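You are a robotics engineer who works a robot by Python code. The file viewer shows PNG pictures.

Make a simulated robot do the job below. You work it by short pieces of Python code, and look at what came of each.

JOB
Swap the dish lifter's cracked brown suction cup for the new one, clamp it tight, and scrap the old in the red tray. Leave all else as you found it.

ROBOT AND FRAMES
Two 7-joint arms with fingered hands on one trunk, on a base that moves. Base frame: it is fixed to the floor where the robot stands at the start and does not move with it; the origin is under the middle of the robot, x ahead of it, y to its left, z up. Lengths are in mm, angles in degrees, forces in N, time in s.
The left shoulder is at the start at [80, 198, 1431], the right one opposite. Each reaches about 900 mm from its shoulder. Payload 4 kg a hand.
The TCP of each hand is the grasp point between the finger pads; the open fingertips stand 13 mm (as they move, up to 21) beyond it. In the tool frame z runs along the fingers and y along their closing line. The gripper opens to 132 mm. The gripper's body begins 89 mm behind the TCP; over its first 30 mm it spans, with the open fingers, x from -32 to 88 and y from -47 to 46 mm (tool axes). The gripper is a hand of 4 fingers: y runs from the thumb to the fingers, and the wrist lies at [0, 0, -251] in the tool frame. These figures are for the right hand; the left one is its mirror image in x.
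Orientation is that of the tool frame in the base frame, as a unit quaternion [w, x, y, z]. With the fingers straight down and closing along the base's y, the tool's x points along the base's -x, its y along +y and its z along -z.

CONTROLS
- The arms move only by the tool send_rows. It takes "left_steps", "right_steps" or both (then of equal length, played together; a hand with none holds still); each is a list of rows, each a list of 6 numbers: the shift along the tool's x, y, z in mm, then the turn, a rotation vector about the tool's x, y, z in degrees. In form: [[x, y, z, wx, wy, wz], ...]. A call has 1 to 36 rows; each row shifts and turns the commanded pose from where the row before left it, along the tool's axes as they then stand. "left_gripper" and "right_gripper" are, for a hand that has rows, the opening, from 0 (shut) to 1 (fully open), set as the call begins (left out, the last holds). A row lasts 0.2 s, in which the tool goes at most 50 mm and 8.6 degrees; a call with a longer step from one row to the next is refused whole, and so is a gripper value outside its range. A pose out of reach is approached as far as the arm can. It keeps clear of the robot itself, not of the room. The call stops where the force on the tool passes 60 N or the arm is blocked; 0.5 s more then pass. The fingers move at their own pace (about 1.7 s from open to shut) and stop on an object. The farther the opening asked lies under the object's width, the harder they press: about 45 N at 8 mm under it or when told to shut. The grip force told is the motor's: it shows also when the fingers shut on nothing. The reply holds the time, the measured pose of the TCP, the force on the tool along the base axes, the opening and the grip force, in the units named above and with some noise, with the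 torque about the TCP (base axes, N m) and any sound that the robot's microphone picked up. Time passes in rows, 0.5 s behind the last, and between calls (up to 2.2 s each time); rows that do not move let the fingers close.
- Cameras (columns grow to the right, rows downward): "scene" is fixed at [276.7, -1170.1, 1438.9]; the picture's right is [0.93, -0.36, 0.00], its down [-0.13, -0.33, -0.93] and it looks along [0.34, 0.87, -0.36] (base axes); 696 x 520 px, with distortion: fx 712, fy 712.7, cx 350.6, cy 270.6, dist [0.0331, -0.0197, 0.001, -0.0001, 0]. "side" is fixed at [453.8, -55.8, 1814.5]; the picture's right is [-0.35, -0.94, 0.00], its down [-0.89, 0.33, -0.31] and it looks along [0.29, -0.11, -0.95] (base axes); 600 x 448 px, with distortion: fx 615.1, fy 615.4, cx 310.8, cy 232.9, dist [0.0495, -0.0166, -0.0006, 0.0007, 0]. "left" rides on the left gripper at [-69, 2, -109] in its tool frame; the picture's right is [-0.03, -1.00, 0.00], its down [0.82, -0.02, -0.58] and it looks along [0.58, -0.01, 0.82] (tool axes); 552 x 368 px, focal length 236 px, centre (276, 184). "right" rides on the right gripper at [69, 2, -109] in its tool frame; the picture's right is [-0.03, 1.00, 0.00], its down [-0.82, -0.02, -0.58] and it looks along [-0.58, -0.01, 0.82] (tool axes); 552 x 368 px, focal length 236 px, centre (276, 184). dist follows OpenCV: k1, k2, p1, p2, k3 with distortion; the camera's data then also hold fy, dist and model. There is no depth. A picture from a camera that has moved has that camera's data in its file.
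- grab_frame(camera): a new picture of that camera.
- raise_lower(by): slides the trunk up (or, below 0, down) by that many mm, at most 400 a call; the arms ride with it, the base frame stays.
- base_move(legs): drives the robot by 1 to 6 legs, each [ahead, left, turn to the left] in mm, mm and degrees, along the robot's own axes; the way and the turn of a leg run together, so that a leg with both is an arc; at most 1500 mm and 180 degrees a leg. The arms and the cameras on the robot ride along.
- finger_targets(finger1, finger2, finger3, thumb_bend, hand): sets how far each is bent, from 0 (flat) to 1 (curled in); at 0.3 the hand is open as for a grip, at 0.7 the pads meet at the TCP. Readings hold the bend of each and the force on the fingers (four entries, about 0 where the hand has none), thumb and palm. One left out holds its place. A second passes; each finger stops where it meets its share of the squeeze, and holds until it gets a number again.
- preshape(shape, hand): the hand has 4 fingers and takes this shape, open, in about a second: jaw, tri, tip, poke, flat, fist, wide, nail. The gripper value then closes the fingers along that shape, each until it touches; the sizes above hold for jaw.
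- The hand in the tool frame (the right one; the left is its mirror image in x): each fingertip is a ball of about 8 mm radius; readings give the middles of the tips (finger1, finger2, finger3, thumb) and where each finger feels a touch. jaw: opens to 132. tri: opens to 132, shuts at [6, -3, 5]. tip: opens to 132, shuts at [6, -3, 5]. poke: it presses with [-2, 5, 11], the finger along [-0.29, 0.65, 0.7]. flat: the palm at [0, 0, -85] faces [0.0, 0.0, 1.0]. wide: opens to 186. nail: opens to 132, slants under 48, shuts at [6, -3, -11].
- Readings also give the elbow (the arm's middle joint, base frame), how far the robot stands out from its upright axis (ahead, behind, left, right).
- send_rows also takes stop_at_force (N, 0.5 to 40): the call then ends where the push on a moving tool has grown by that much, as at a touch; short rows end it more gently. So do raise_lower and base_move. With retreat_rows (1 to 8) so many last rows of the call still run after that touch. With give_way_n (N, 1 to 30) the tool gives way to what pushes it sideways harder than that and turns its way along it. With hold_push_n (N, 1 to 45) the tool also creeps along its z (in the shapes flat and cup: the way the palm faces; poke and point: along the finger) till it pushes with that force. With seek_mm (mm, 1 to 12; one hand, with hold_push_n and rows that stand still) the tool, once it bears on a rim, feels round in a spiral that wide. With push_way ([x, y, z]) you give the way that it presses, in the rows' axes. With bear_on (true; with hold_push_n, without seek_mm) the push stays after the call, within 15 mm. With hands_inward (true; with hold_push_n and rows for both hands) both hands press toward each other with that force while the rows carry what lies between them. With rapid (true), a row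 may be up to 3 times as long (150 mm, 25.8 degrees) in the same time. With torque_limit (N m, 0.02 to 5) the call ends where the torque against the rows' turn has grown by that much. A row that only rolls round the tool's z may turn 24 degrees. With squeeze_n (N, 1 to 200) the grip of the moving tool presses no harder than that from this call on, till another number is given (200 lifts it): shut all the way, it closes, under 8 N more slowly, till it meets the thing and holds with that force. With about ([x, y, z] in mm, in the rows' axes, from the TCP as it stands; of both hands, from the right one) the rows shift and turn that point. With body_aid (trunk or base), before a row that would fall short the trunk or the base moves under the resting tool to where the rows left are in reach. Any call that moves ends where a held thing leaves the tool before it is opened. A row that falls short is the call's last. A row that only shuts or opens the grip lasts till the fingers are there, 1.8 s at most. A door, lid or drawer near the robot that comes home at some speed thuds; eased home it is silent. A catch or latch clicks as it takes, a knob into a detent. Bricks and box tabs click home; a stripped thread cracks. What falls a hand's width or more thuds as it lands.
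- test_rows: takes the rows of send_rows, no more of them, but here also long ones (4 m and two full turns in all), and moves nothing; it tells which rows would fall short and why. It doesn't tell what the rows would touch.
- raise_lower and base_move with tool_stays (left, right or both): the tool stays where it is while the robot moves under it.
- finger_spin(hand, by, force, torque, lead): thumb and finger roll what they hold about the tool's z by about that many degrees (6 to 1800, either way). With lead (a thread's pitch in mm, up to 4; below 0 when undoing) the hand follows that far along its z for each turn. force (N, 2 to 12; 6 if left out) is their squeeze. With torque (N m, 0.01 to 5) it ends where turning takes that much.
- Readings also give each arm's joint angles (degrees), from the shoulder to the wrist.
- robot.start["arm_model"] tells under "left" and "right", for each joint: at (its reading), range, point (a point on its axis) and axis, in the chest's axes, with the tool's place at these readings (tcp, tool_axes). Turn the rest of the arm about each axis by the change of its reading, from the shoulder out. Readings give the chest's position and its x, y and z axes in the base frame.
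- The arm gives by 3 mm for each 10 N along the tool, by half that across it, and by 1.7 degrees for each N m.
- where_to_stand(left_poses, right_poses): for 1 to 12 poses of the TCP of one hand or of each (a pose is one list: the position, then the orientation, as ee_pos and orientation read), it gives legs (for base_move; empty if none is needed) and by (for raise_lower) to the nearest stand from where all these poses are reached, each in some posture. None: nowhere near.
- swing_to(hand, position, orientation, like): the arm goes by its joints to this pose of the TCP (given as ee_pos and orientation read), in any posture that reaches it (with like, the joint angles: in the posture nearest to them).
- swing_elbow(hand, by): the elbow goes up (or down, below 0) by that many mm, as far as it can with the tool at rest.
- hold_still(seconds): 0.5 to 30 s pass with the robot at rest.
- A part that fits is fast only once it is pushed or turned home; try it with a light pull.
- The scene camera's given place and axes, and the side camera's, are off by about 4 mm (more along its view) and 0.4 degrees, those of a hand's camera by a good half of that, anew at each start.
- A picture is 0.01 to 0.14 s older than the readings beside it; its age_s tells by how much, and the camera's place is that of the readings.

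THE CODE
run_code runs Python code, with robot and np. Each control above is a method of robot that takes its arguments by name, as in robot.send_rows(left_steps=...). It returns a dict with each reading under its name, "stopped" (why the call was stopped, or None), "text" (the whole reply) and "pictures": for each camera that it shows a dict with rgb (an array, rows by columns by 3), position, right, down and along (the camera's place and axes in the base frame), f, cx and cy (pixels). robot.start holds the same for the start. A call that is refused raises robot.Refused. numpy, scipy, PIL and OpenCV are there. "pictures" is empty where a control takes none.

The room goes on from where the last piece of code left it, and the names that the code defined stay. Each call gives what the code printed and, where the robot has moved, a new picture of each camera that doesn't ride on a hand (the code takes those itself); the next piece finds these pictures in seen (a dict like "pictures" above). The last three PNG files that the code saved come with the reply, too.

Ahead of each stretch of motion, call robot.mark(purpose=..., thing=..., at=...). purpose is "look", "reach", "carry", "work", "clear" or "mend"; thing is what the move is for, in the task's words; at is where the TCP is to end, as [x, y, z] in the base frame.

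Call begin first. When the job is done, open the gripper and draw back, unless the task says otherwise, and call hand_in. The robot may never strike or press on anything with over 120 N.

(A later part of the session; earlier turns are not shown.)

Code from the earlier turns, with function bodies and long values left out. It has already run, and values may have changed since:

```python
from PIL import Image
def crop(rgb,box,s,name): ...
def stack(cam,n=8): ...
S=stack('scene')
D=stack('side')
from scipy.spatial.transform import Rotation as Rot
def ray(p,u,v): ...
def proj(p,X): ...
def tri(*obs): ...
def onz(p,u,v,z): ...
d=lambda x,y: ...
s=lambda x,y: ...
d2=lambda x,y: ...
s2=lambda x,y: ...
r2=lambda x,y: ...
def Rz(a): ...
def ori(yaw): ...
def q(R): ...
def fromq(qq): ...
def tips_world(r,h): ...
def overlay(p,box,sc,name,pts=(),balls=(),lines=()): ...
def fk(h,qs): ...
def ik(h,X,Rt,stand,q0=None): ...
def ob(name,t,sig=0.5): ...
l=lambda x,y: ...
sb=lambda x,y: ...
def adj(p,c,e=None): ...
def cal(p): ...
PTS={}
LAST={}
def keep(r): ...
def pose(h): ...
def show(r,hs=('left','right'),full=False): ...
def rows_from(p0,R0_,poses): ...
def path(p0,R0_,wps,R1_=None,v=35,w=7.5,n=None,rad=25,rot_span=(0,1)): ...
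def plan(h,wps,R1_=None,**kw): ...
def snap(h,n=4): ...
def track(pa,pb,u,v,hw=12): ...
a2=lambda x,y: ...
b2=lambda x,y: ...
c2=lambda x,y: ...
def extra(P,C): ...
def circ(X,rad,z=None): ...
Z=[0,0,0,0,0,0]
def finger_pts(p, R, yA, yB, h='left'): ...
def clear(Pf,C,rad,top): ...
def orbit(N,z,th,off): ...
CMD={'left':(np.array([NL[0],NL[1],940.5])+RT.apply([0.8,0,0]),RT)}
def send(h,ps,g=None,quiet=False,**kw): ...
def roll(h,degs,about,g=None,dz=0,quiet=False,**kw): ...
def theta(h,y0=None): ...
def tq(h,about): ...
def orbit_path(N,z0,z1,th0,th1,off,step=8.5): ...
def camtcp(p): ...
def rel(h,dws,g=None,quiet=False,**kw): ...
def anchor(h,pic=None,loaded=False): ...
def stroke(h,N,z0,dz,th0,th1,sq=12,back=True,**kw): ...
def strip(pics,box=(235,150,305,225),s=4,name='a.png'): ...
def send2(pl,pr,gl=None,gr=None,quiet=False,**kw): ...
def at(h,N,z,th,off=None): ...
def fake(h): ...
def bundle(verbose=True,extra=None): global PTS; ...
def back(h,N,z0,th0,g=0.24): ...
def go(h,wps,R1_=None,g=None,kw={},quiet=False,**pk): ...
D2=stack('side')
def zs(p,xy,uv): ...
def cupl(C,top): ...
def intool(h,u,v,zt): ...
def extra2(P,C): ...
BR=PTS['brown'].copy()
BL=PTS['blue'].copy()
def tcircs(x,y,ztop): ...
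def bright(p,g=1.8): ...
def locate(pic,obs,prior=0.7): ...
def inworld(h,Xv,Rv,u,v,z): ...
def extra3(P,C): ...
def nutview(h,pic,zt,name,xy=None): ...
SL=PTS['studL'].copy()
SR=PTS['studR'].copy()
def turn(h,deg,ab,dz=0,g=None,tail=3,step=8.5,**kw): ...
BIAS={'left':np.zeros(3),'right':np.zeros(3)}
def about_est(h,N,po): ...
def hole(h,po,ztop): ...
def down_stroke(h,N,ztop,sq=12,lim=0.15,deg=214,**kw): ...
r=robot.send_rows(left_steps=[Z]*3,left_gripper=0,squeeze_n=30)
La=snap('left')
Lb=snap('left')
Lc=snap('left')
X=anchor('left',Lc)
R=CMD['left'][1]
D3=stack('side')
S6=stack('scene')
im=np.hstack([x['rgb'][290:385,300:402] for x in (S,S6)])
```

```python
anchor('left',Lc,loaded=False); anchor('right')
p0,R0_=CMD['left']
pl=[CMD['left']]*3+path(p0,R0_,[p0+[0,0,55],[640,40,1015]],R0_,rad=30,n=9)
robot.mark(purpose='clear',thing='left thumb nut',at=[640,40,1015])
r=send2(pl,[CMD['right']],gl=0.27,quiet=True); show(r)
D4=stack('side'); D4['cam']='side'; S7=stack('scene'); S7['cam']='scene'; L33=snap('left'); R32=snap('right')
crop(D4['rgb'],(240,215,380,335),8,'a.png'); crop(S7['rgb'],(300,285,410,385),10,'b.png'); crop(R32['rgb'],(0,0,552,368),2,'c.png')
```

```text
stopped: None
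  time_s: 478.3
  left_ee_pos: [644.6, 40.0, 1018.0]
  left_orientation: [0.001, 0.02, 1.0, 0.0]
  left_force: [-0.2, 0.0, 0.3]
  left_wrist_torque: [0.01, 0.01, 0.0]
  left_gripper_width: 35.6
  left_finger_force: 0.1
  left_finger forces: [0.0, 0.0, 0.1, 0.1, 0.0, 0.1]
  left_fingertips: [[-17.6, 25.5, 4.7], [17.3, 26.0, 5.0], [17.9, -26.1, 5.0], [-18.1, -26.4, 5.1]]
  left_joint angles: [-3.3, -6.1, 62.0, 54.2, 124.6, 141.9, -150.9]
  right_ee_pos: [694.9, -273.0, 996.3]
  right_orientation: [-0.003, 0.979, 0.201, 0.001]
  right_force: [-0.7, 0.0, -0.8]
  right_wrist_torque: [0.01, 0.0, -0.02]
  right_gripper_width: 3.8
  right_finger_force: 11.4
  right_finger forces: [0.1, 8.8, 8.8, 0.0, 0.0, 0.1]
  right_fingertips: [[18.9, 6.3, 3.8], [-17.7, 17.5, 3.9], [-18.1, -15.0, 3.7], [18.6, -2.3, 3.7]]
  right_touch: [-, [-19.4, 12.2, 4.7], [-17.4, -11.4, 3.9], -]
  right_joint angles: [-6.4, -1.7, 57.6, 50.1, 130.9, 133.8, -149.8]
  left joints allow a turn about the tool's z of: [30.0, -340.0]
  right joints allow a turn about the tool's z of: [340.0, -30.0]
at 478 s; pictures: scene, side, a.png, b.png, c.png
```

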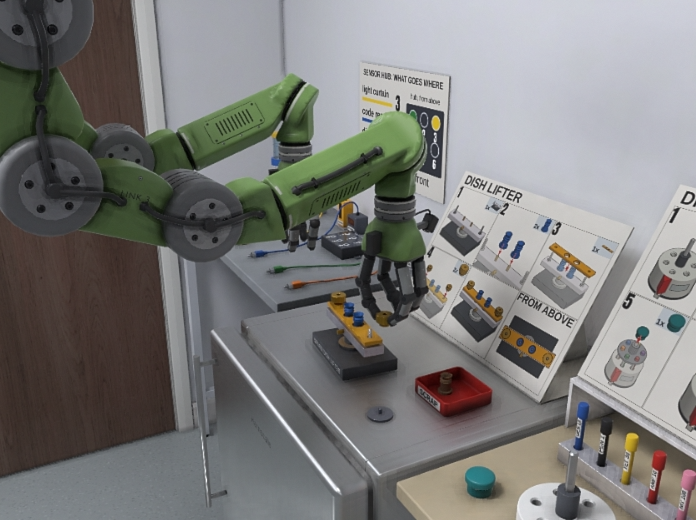

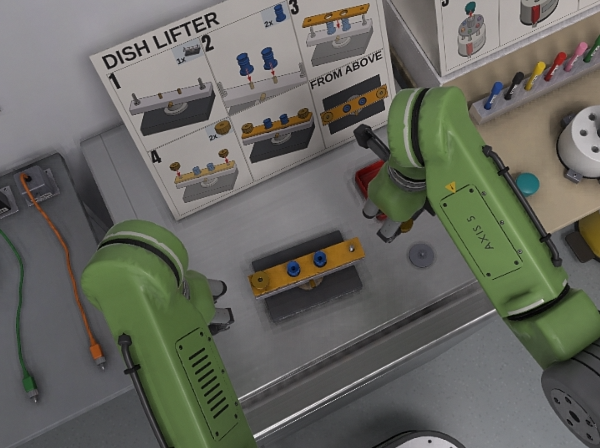

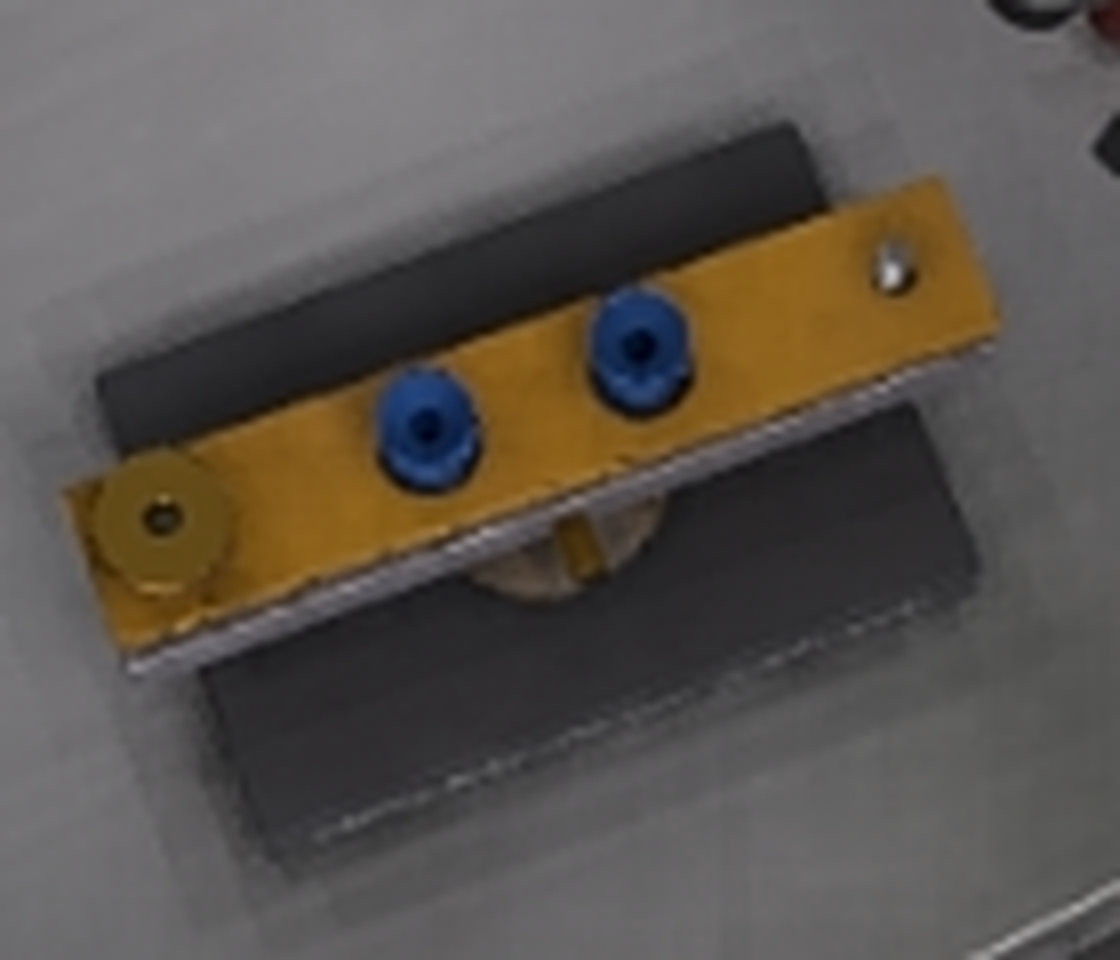

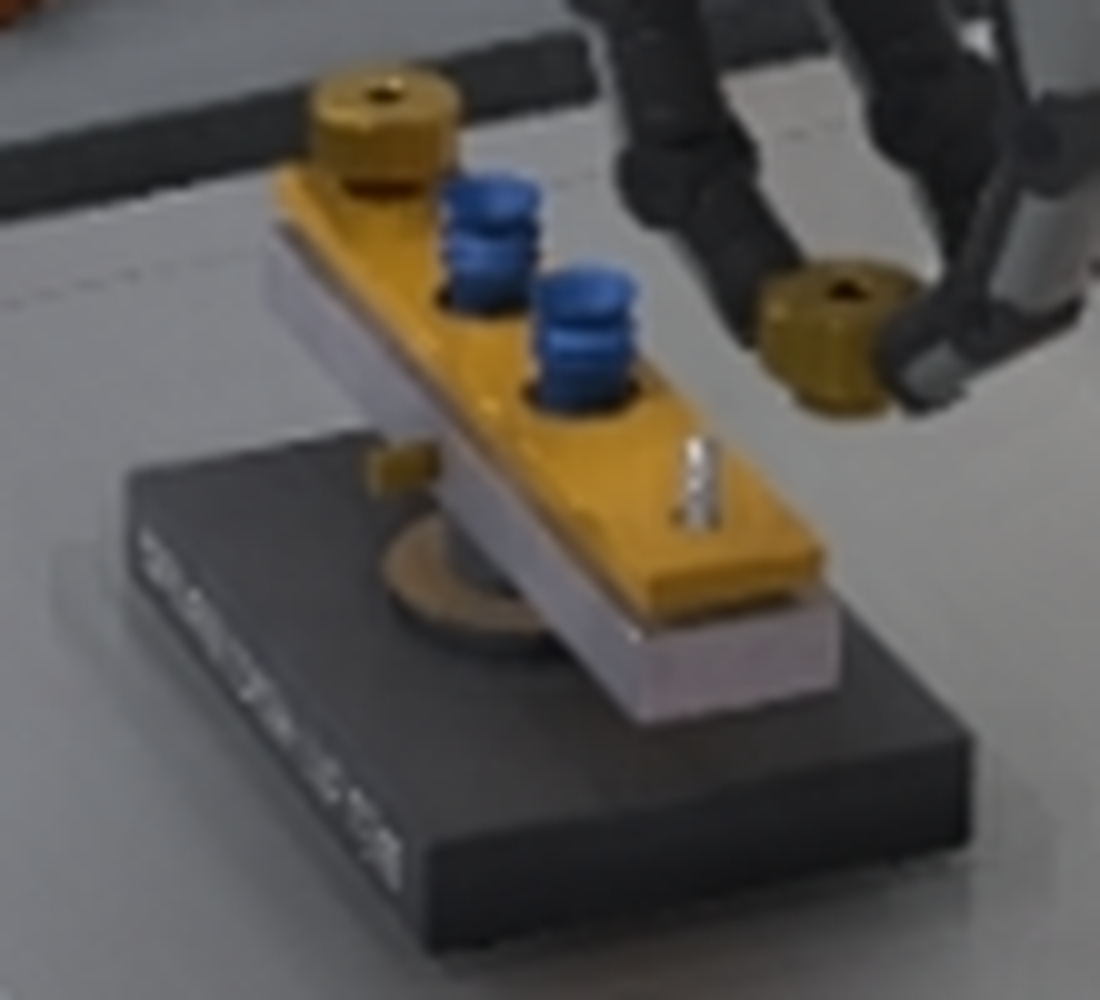

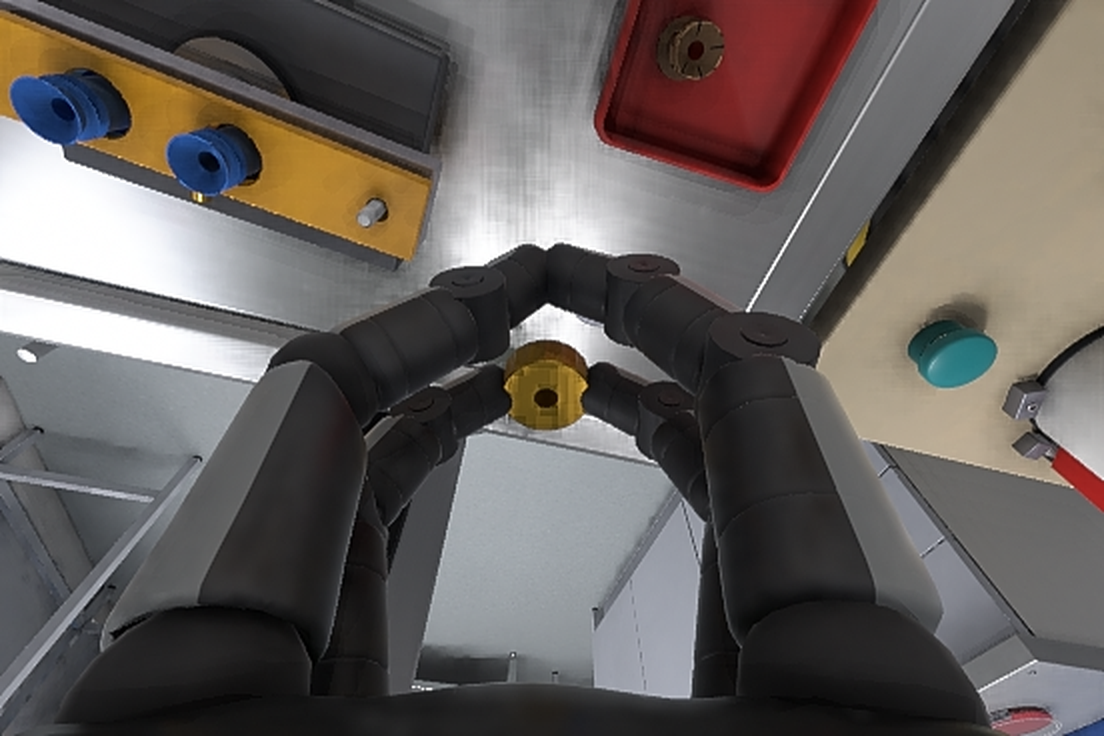

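```python
cD=cal(D4); cS=cal(S7)
def dd(pic,x,y,z): return onz(cal(pic),240+x/8,215+y/8,z)
def ss(pic,x,y,z): return onz(cal(pic),300+x/10,285+y/10,z)
NL2=PTS['nutL']+dd(D4,162,517,941.3)-dd(D,200,577,941.3); print('nutL',NL2,tri((cD,240+162/8,215+517/8),(cS,300+384/10,285+96/10)))
C2=BR+dd(D4,638,337,942.3)-dd(D,656,350,942.3); C1=BL+dd(D4,425,417,942.3)-dd(D,451,452,942.3); print(C1,C2)
SRa=SR+dd(D4,892,272,922.4)-dd(D2,897,259,922.4); print('stud',SRa)
crop(R32['rgb'],(160,85,215,130),16,'a.png')
nutview('right',R32,2.5,'b.png')
ax=NL2-SRa; print(np.degrees(np.arctan2(ax[1],ax[0])),np.linalg.norm(ax[:2]))
print(onz(cal(R32),160+(366/2-160),85+(219/2-85),938.4))
```

```text
nutL [685.19 -64.7  941.29] (array([685.17, -64.38, 940.57]), [0.2, 0.2])
[ 685.66 -115.93  942.52] [ 686.09 -157.86  942.29]
stud [ 686.31 -208.36  938.44]
90.44603025081283 143.6678575260682
[ 685.52 -210.16  938.4 ]
at 478 s; pictures: a.png, b.png
```

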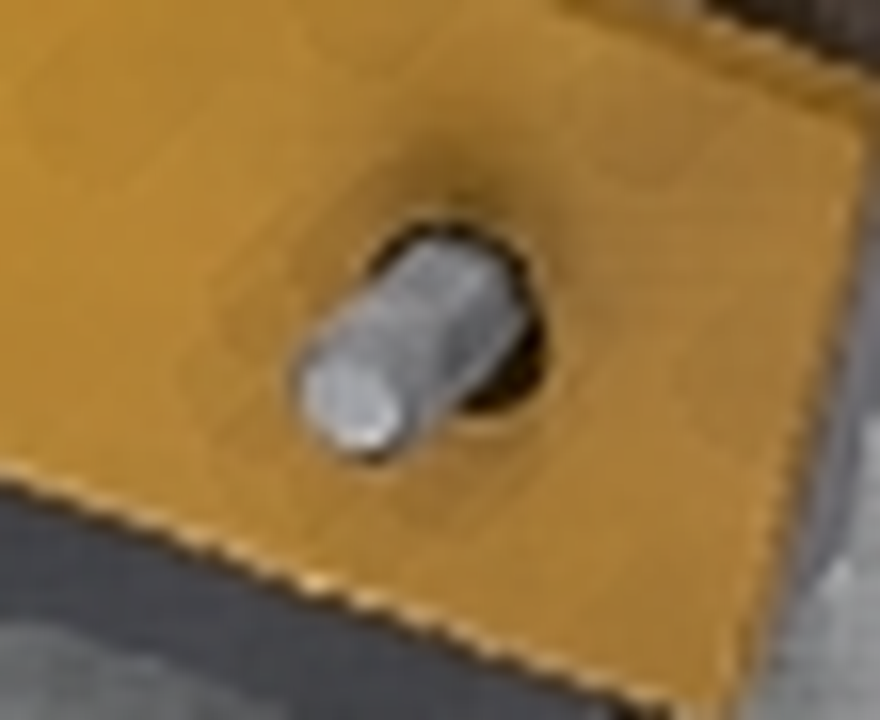

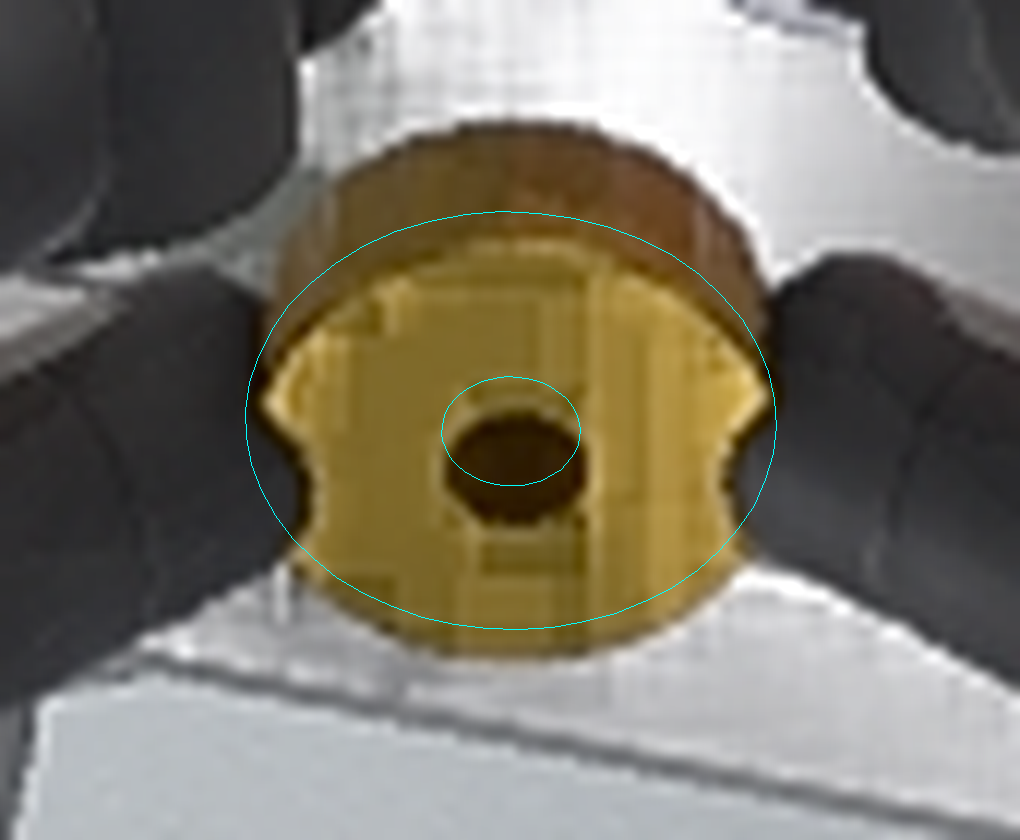

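```python
YAW=90.4; RT=ori(YAW)
st_=onz(cal(R32),160+353/16,85+405/16,938.4); print(st_)
SR2=np.r_[0.6*SRa[:2]+0.4*st_[:2],938.4]; print(SR2)
anchor('right',R32); anchor('left',L33)
XR,RR=at('right',SR2,970,107,(-18.1,0.4))
robot.mark(purpose='carry',thing='right thumb nut',at=[XR[0],XR[1],946])
r=go('right',[XR+[0,-4,18],XR],RR,rad=18,n=8)
R33=snap('right'); print(anchor('right',R33),XR)
overlay(cal(bright(R33,1.3)),(190,90,350,230),7,'a.png',lines=[circ(SR2,3),circ(SR2,3,922.4),circ(SR2,4,922.4)],pts=[C2])
```

```text
[ 684.7  -209.64  938.4 ]
[ 685.66 -208.88  938.4 ]
stopped: None
  time_s: 480.3
  right_ee_pos: [702.7, -201.9, 967.5]
  right_orientation: [-0.001, 0.989, 0.15, 0.0]
  right_force: [-0.1, 0.3, 0.4]
  right_wrist_torque: [0.05, -0.03, 0.01]
  right_gripper_width: 3.8
  right_finger_force: 11.0
  right_finger forces: [0.0, 8.8, 8.8, 0.0, 0.0, 0.1]
  right_fingertips: [[18.9, 6.3, 3.8], [-17.7, 17.5, 3.9], [-18.1, -15.0, 3.7], [18.6, -2.3, 3.7]]
  right_touch: [-, [-18.6, 13.6, 3.1], [-18.0, -12.4, 4.7], -]
  right_joint angles: [-14.6, 8.1, 45.9, 47.5, 135.1, 126.8, -131.2]
  right joints allow a turn about the tool's z of: [310.0, -40.0]
[ 702.88 -201.87  967.96] [ 702.81 -203.08  970.  ]
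at 480 s; pictures: scene, side, a.png
```

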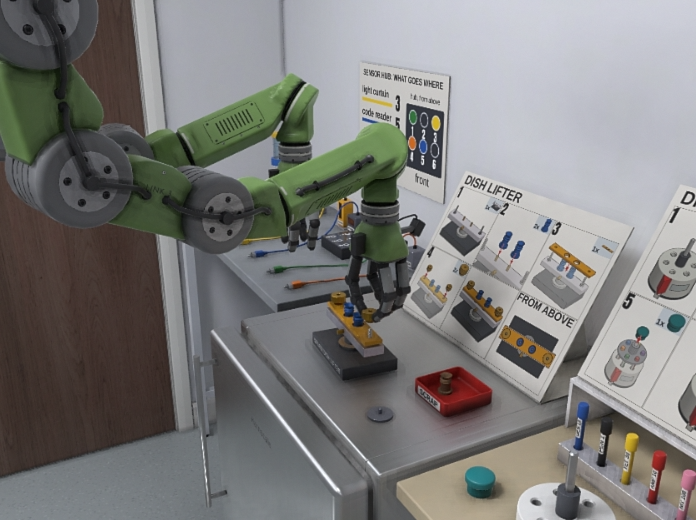

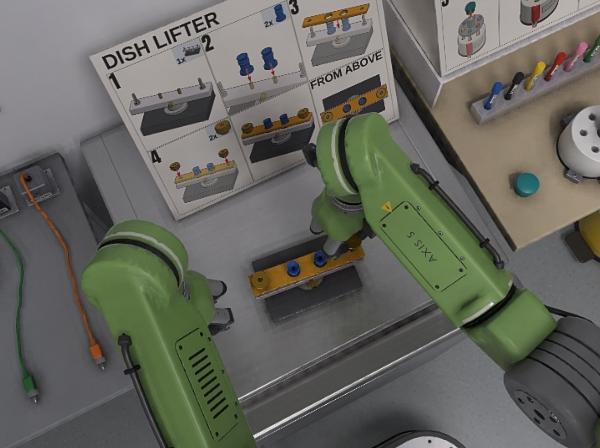

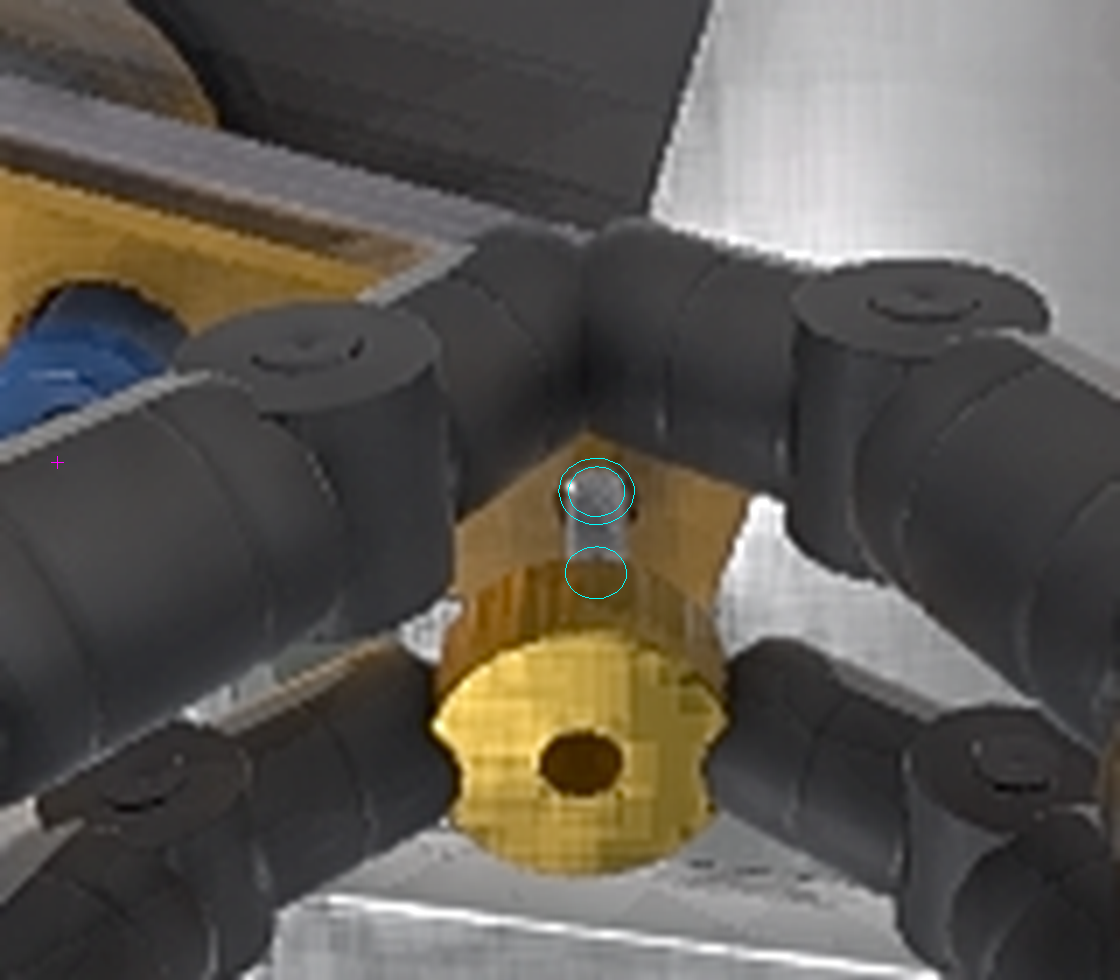

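```python
Xv,Rv=locate(R33,[(np.r_[SR2[:2],922.4],190+596/7,90+492/7)])
print(Xv,Rv.inv().apply(SR2-Xv),intool('right',190+581/7,90+763/7,-.5))
CMD['right']=(Xv,Rv); p=np.r_[SR2[:2],0]-RR.apply([-18.2,.3,0])
pr=[(np.r_[p[:2],z],RR) for z in (965,961.5,958.5,956.5,954.5,952.5,950.5,948.5,947,945.5,944,942.5)]
r=send('right',pr,stop_at_force=2.5)
R34=snap('right'); print(anchor('right',R34)); nutview('right',R34,-.5,'a.png')
```

```text
[ 703.2  -201.92  968.35] [-18.77   1.52  29.98] [-17.95   0.37  -0.5 ]
stopped: stopped in row 12 (right hand): the force on the tool changed by as much as was asked; the commanded pose now lies on the row's line, as far along as the tool got
  time_s: 483.5
  right_ee_pos: [702.0, -201.6, 944.5]
  right_orientation: [0.001, 0.988, 0.155, 0.002]
  right_force: [1.1, -0.1, 0.0]
  right_wrist_torque: [0.02, -0.03, -0.02]
  right_gripper_width: 3.8
  right_finger_force: 10.9
  right_finger forces: [0.0, 9.3, 9.6, 0.1, 0.1, 0.0]
  right_fingertips: [[18.9, 6.3, 3.8], [-17.7, 17.5, 3.9], [-18.1, -15.0, 3.7], [18.6, -2.3, 3.7]]
  right_touch: [-, [-19.0, 12.3, 4.6], [-18.0, -12.0, 3.8], -]
  right_joint angles: [-14.6, 8.6, 42.3, 47.8, 137.8, 121.8, -128.7]
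  right joints allow a turn about the tool's z of: [300.0, -50.0]
  stopped in row 12 (right hand): the force on the tool changed by as much as was asked; the commanded pose now lies on the row's line, as far along as the tool got
[ 702.59 -201.86  944.56]
at 483 s; pictures: scene, side, a.png
```

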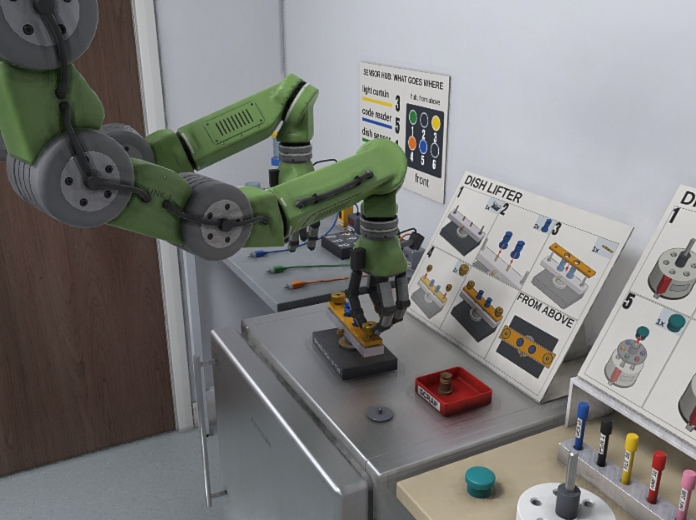

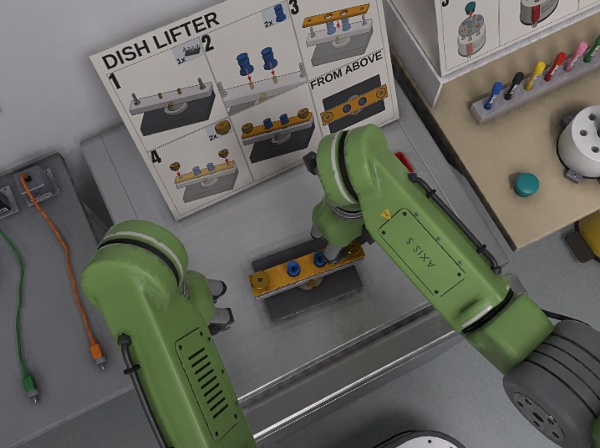

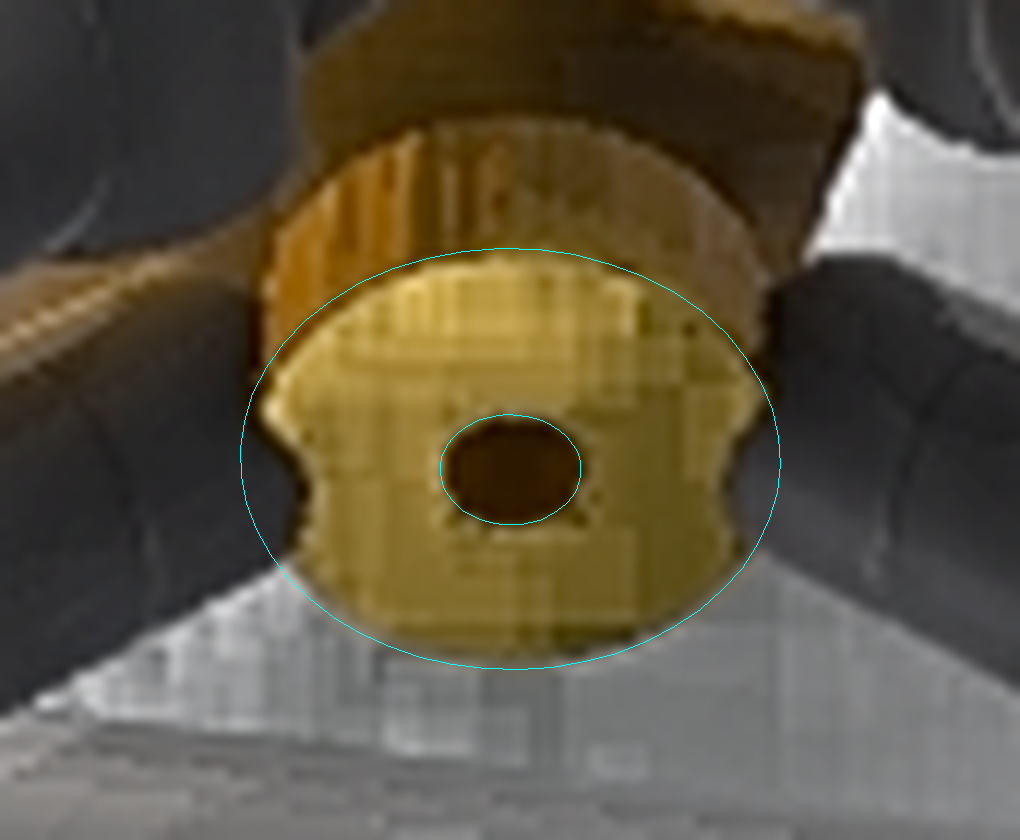

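```python
robot.mark(purpose='work',thing='right thumb nut',at=at('right',SR2,941,-107)[0].tolist())
tR=turn('right',213,[-18.1,0.3],hold_push_n=3,torque_limit=0.15)%360
pics=[]
for i in range(3):
    if LAST['stopped'] or max(map(abs,LAST['right_force']))>8: break
    po,d_=down_stroke('right',SR2,945.2-tR/360); tR+=d_
    if po is None: break
    pics.append(po)
print(tR,LAST['left_ee_pos']); pics.append(snap('right')); strip(pics)
```

```text
t 489.7 ab [-18.1   0.3] F [1.8, 0.9, 2.7] mean [1.41, 0.78, 2.9] Tz 0.01 z 943.8 th 107.4 -> -105.8 [0.0, 10.5, 9.6, 0.1] [None, [-18.6, 12.7, 4.4], [-18.2, -11.6, 4.0], None] []
start [ 704.  -203.   942.3] pose [-18.9   0.1] seen [-19.1  -0.3]
t 508.0 ab [-19.   -0.1] F [4.6, 1.5, 1.8] mean [3.55, 1.96, 1.61] Tz 0.05 z 941.7 th 107.2 -> -107.3 [0.1, 12.9, 10.5, 0.0] [None, [-19.2, 13.3, 4.4], [-17.9, -11.8, 4.3], None] []
start [ 702.6 -203.9  942.1] pose [-17.8  -0.3] seen [-16.5  -0.7]
t 523.3 ab [-17.   -0.5] F [-0.4, -1.1, 4.8] mean [0.7, -0.55, 5.29] Tz 0.06 z 940.7 th 107.2 -> -107.1 [0.0, 12.6, 13.0, 0.0] [None, [-19.0, 11.8, 5.2], [-18.1, -13.0, 5.5], None] []
start [ 703.4 -201.5  945.9] pose [-18.8   1.1] seen [-20.1   0.1]
t 542.0 ab [-19.6   0.5] F [3.4, 1.5, -0.1] mean [4.45, 0.33, -0.05] Tz 0.03 z 943.4 th 107.4 -> -107.1 [0.0, 11.7, 10.7, 0.0] [None, [-19.1, 13.0, 4.6], [-18.3, -12.2, 4.9], None] []
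856.5476233811173 [644.8, 40.0, 1018.0]
at 542 s; pictures: scene, side, a.png
```

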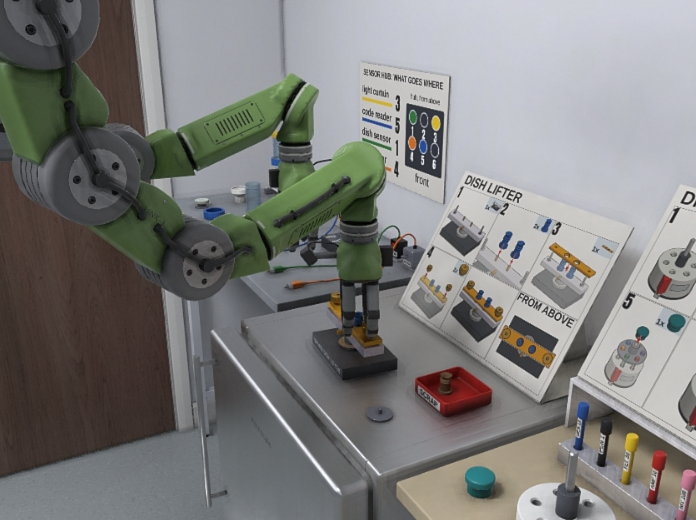

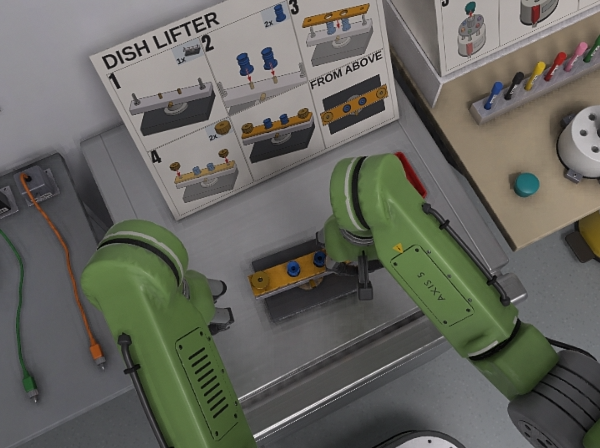

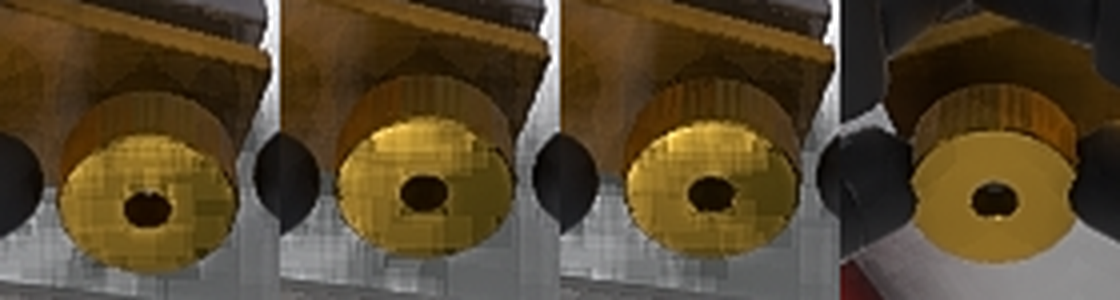

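```python
def anchor(h,pic=None,loaded=False):
    pic=snap(h,1) if pic is None else pic
    p,R=pose(h); pc,Rc=camtcp(pic); X=(p+pc)/2; Rm=R*Rot.from_rotvec((R.inv()*Rc).as_rotvec()/2)
    if loaded: X=X-np.array(LAST[h+'_force'])*[.08,.08,.12]
    CMD[h]=(X,Rm); return X
BIAS['right']*=0; pics=[]
for i in range(2):
    if LAST['stopped'] or max(map(abs,LAST['right_force']))>8: break
    po,d_=down_stroke('right',SR2,945.2-tR/360); tR+=d_
    if po is None: break
    pics.append(po)
pics.append(snap('right'))
if not LAST['stopped']:
    BIAS['right']*=0.5; ok=back('right',SR2,940.8,107)
    po=snap('right'); ab=about_est('right',SR2,po); hv=hole('right',po,945.2-tR/360); print(ok,CMD['right'][0].round(1),ab,hv); pics.append(po)
    nutview('right',po,CMD['right'][0][2]-(945.2-tR/360),'b.png')
print(tR); strip(pics)
```

```text
start [ 701.4 -202.6  939.9] pose [-17.3   0.9] seen [-16.9   0.9]
t 560.6 ab [-17.1   0.9] F [3.9, 0.5, 0.9] mean [4.35, 0.24, 0.58] Tz 0.01 z 937.4 th 107.2 -> -107.3 [0.0, 11.3, 10.5, 0.0] [None, [-19.2, 14.3, 4.7], [-17.9, -10.4, 3.7], None] []
start [ 701.8 -202.7  942.7] pose [-17.5   0.7] seen [-16.5   0.9]
t 579.3 ab [-16.9   0.8] F [6.6, -0.6, -0.8] mean [7.27, -1.11, -1.72] Tz 0.01 z 941.1 th 107.5 -> -106.7 [0.0, 10.8, 10.3, 0.0] [None, [-16.9, 14.3, 4.4], [-16.8, -11.2, 4.7], None] []
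True [ 699.7 -202.4  939.8] [-16.19   1.41] [-15.1   1.5]
1285.334029627691
at 588 s; pictures: scene, side, b.png, a.png
```

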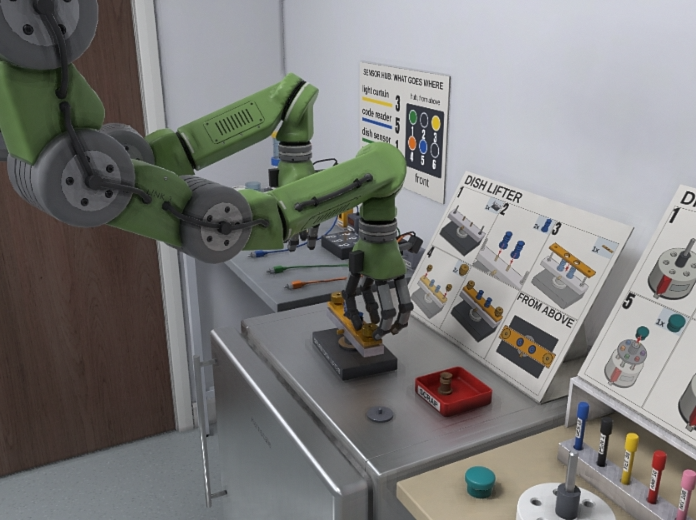

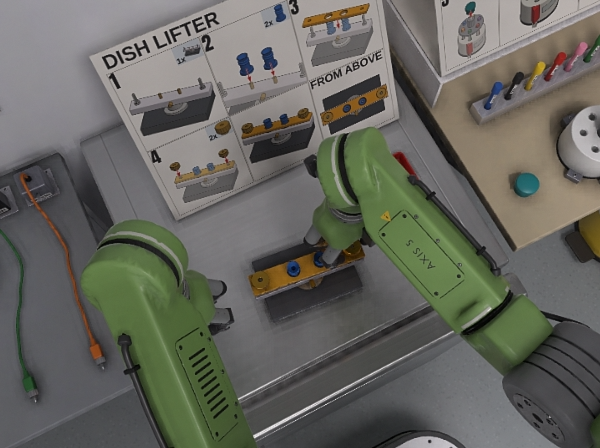

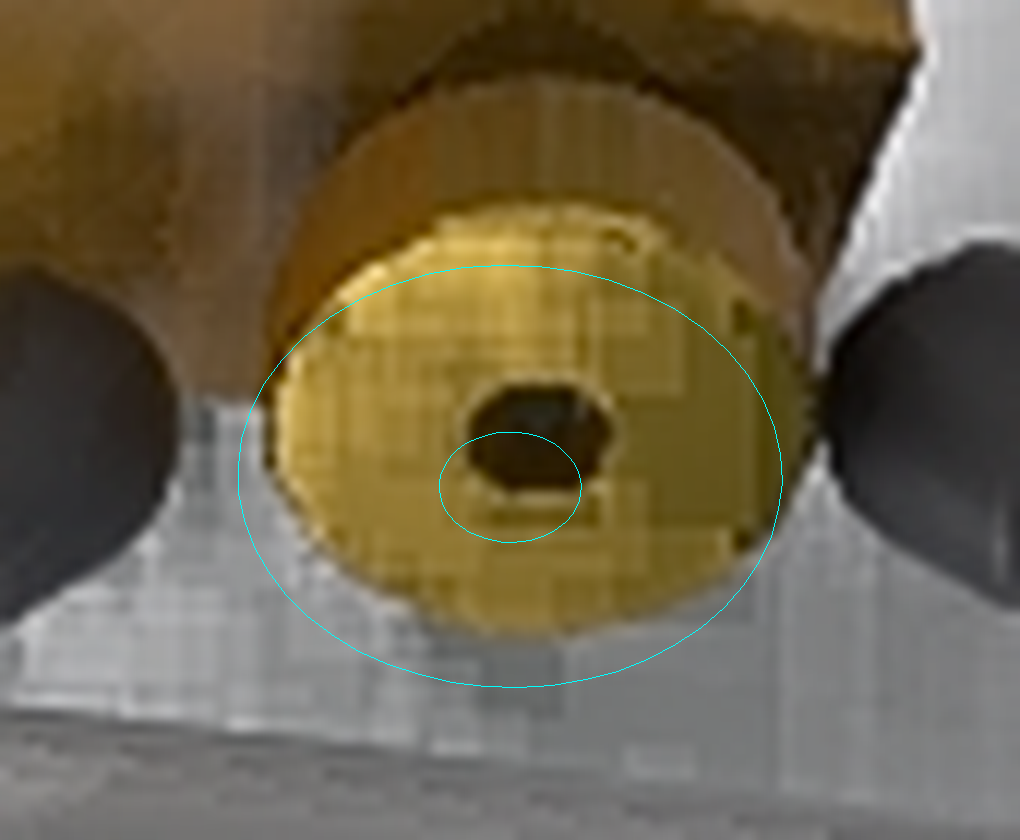

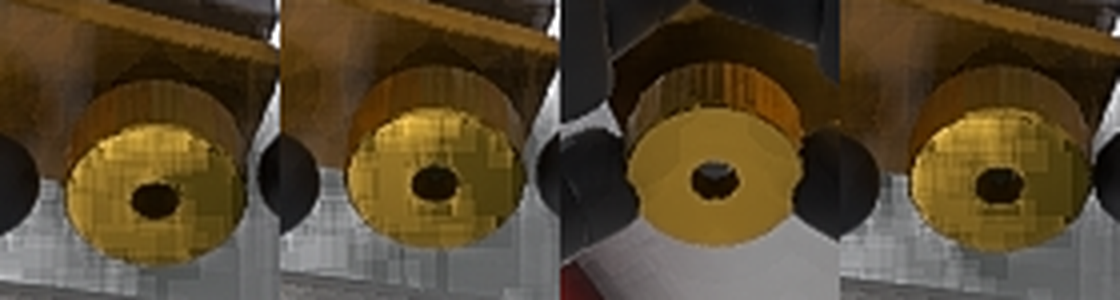

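```python
p,R=CMD['right']; ztR=945.2-tR/360
e=np.array([-15.4+18.0,1.4-0.1,-0.8])
r=send('right',[(p+R.apply(e*.6),R),(p+R.apply(e),R)],quiet=True)
po=snap('right'); ab=about_est('right',SR2,po); hv=hole('right',po,ztR); print(CMD['right'][0].round(1),ab,hv)
nutview('right',po,CMD['right'][0][2]-ztR,'b.png')
```

```text
[ 702.5 -203.   941.8] [-17.95   0.45] [-18.5   0.1]
at 589 s; pictures: scene, side, b.png
```

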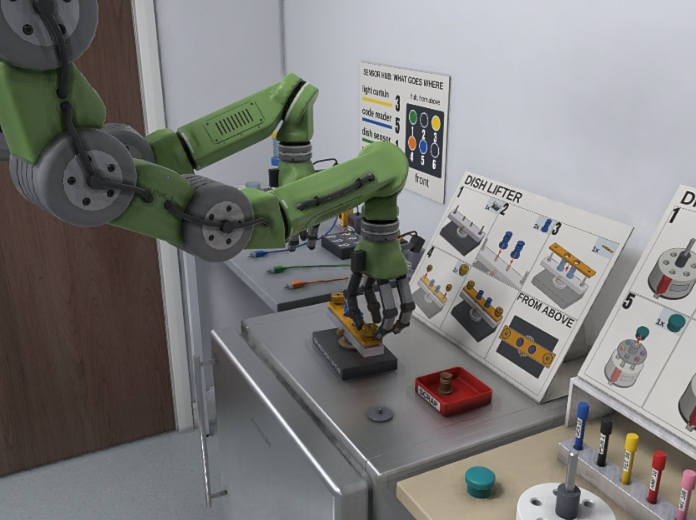

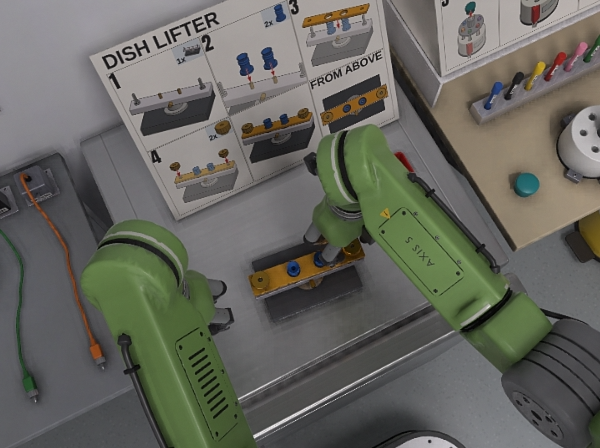

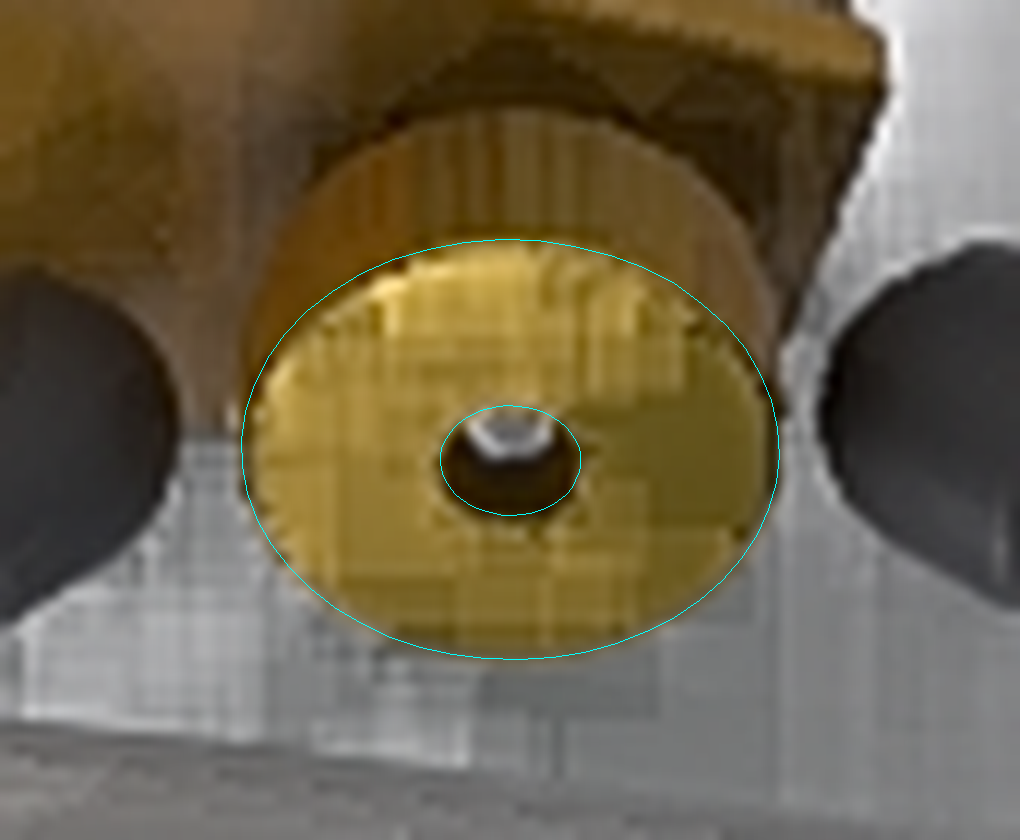

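```python
ABR=[-18.3,0.2]
r=keep(robot.send_rows(right_steps=[Z]*2,right_gripper=0,squeeze_n=40)); print(LAST['right_finger forces'],LAST['right_touch'],tq('right',ABR+[0]),LAST['right_force'])
Ra=snap('right',2)
rows=[[0,0,.1,0,0,4]]+[[0,0,.08,0,0,8.5]]*13+[[0,0,.02,0,0,5]]*2+[[0,0,.01,0,0,3.2]]*20
th0=theta('right'); r=robot.send_rows(right_steps=rows,about=ABR+[0],torque_limit=0.13); show(r,('right',))
tR+=(th0-theta('right'))%360; print(tR,theta('right'),tq('right',ABR+[0]))
Rb=snap('right'); anchor('right',Rb); print(CMD['right'][0],hole('right',Rb,941.3))
im=np.hstack([x['rgb'][150:230,222:318] for x in (Ra,Rb)]); Image.fromarray(im).resize((1344,560),Image.LANCZOS).save('a.png')
```

```text
[0.0, 33.3, 33.4, 0.0, 0.0, 0.1] [None, [-17.0, 13.9, 3.9], [-17.0, -11.8, 3.9], None] [-0.03  0.05 -0.02] [-4.6, -0.8, -2.1]
stopped: None
  time_s: 601.4
  right_ee_pos: [671.2, -211.0, 939.3]
  right_orientation: [-0.002, -0.082, 0.997, -0.001]
  right_force: [7.4, 1.3, -2.9]
  right_wrist_torque: [-0.01, 0.0, 0.06]
  right_gripper_width: 4.9
  right_finger_force: 39.7
  right_finger forces: [0.1, 33.5, 34.8, 0.0, 0.0, 0.0]
  right_fingertips: [[17.6, 6.4, 4.7], [-17.7, 15.5, 4.2], [-18.8, -16.6, 4.2], [17.9, -2.7, 4.3]]
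  right_touch: [-, [-17.2, 12.3, 3.8], [-17.2, -12.2, 3.5], -]
  right_joint angles: [-15.0, 9.5, 23.4, 73.0, 129.9, 134.4, 52.1]
  right joints allow a turn about the tool's z of: [120.0, -230.0]
1473.2921208891075 -80.99658124470903 [-0.   -0.05  0.06]
[ 670.9  -211.87  939.87] [-14.7  -0.1]
at 601 s; pictures: scene, side, a.png
```

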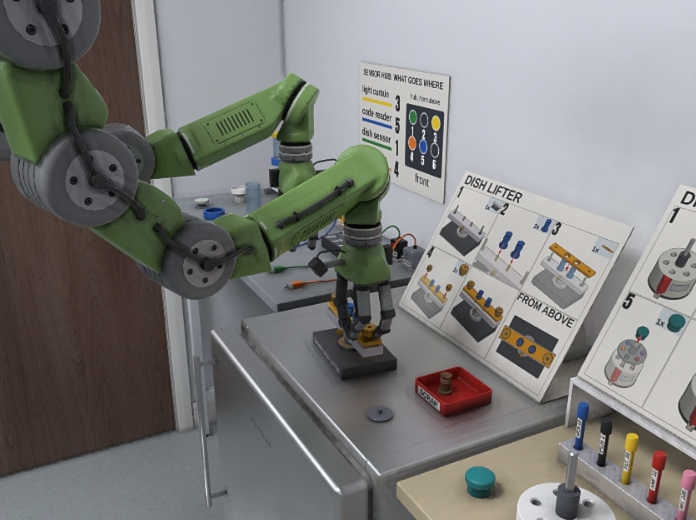

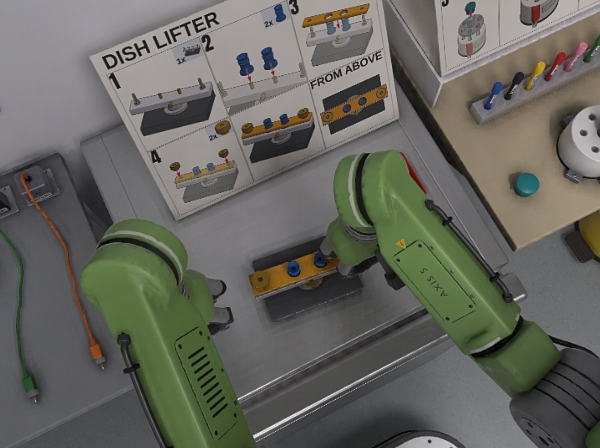

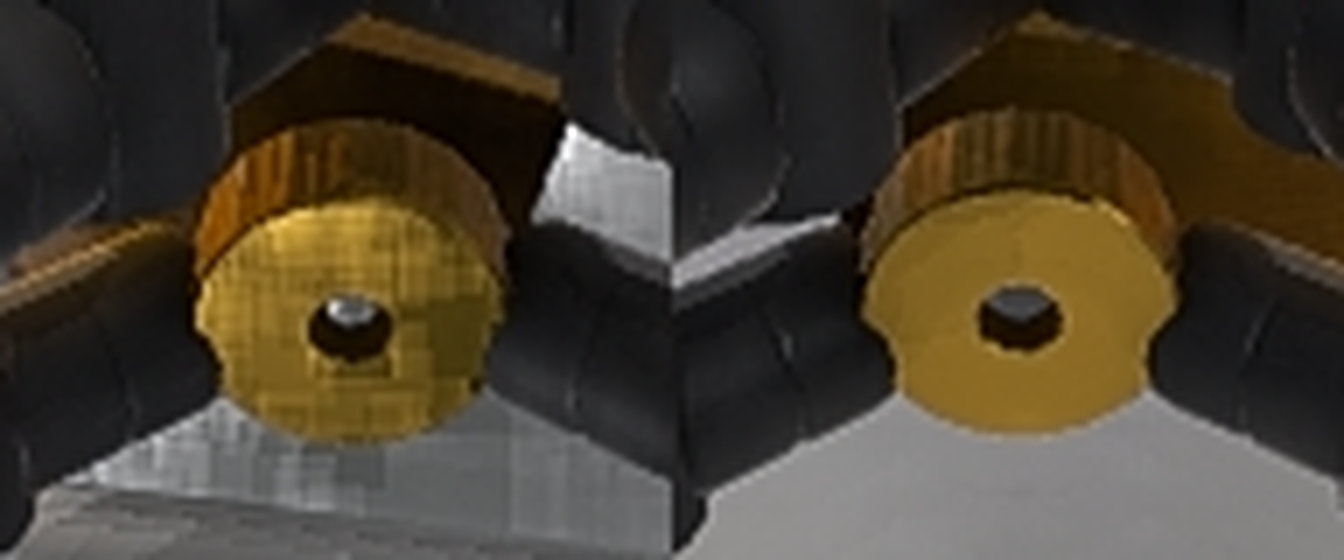

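```python
D5=stack('side'); D5['cam']='side'
sh=track(D4,D5,240+162/8,215+517/8,6)-[240+162/8,215+517/8]; sh2=track(D4,D5,240+425/8,215+417/8,5)-[240+425/8,215+417/8]; print(sh,sh2)
X=CMD['right'][0]; R=CMD['right'][1]; nowN=X+R.apply([*hole('right',Rb,941.3),0]); print(nowN,SR2)
SR3=np.r_[(nowN[:2]+SR2[:2])/2,938.4]
BIAS['right']*=0; ok=back('right',SR3,940.6,0)
po=snap('right'); ab=about_est('right',SR3,po); hv=hole('right',po,941.3); print(ok,CMD['right'][0].round(1),ab,hv,CMD['right'][0]+CMD['right'][1].apply([*hv,0]))
overlay(cal(bright(po,1.3)),(200,100,350,290),6,'a.png',lines=[circ(np.r_[SR3[:2],941.3],13),circ(C2,9),circ(C1,9)])
```

```text
[ 0.08 -0.49] [0.12 0.05]
[ 685.43 -209.58  939.82] [ 685.66 -208.88  938.4 ]
True [ 682.8 -226.8  940.3] [-17.71  -1.86] [-18.9  -2.7] [ 685.54 -207.87  940.35]
at 606 s; pictures: scene, side, a.png
```

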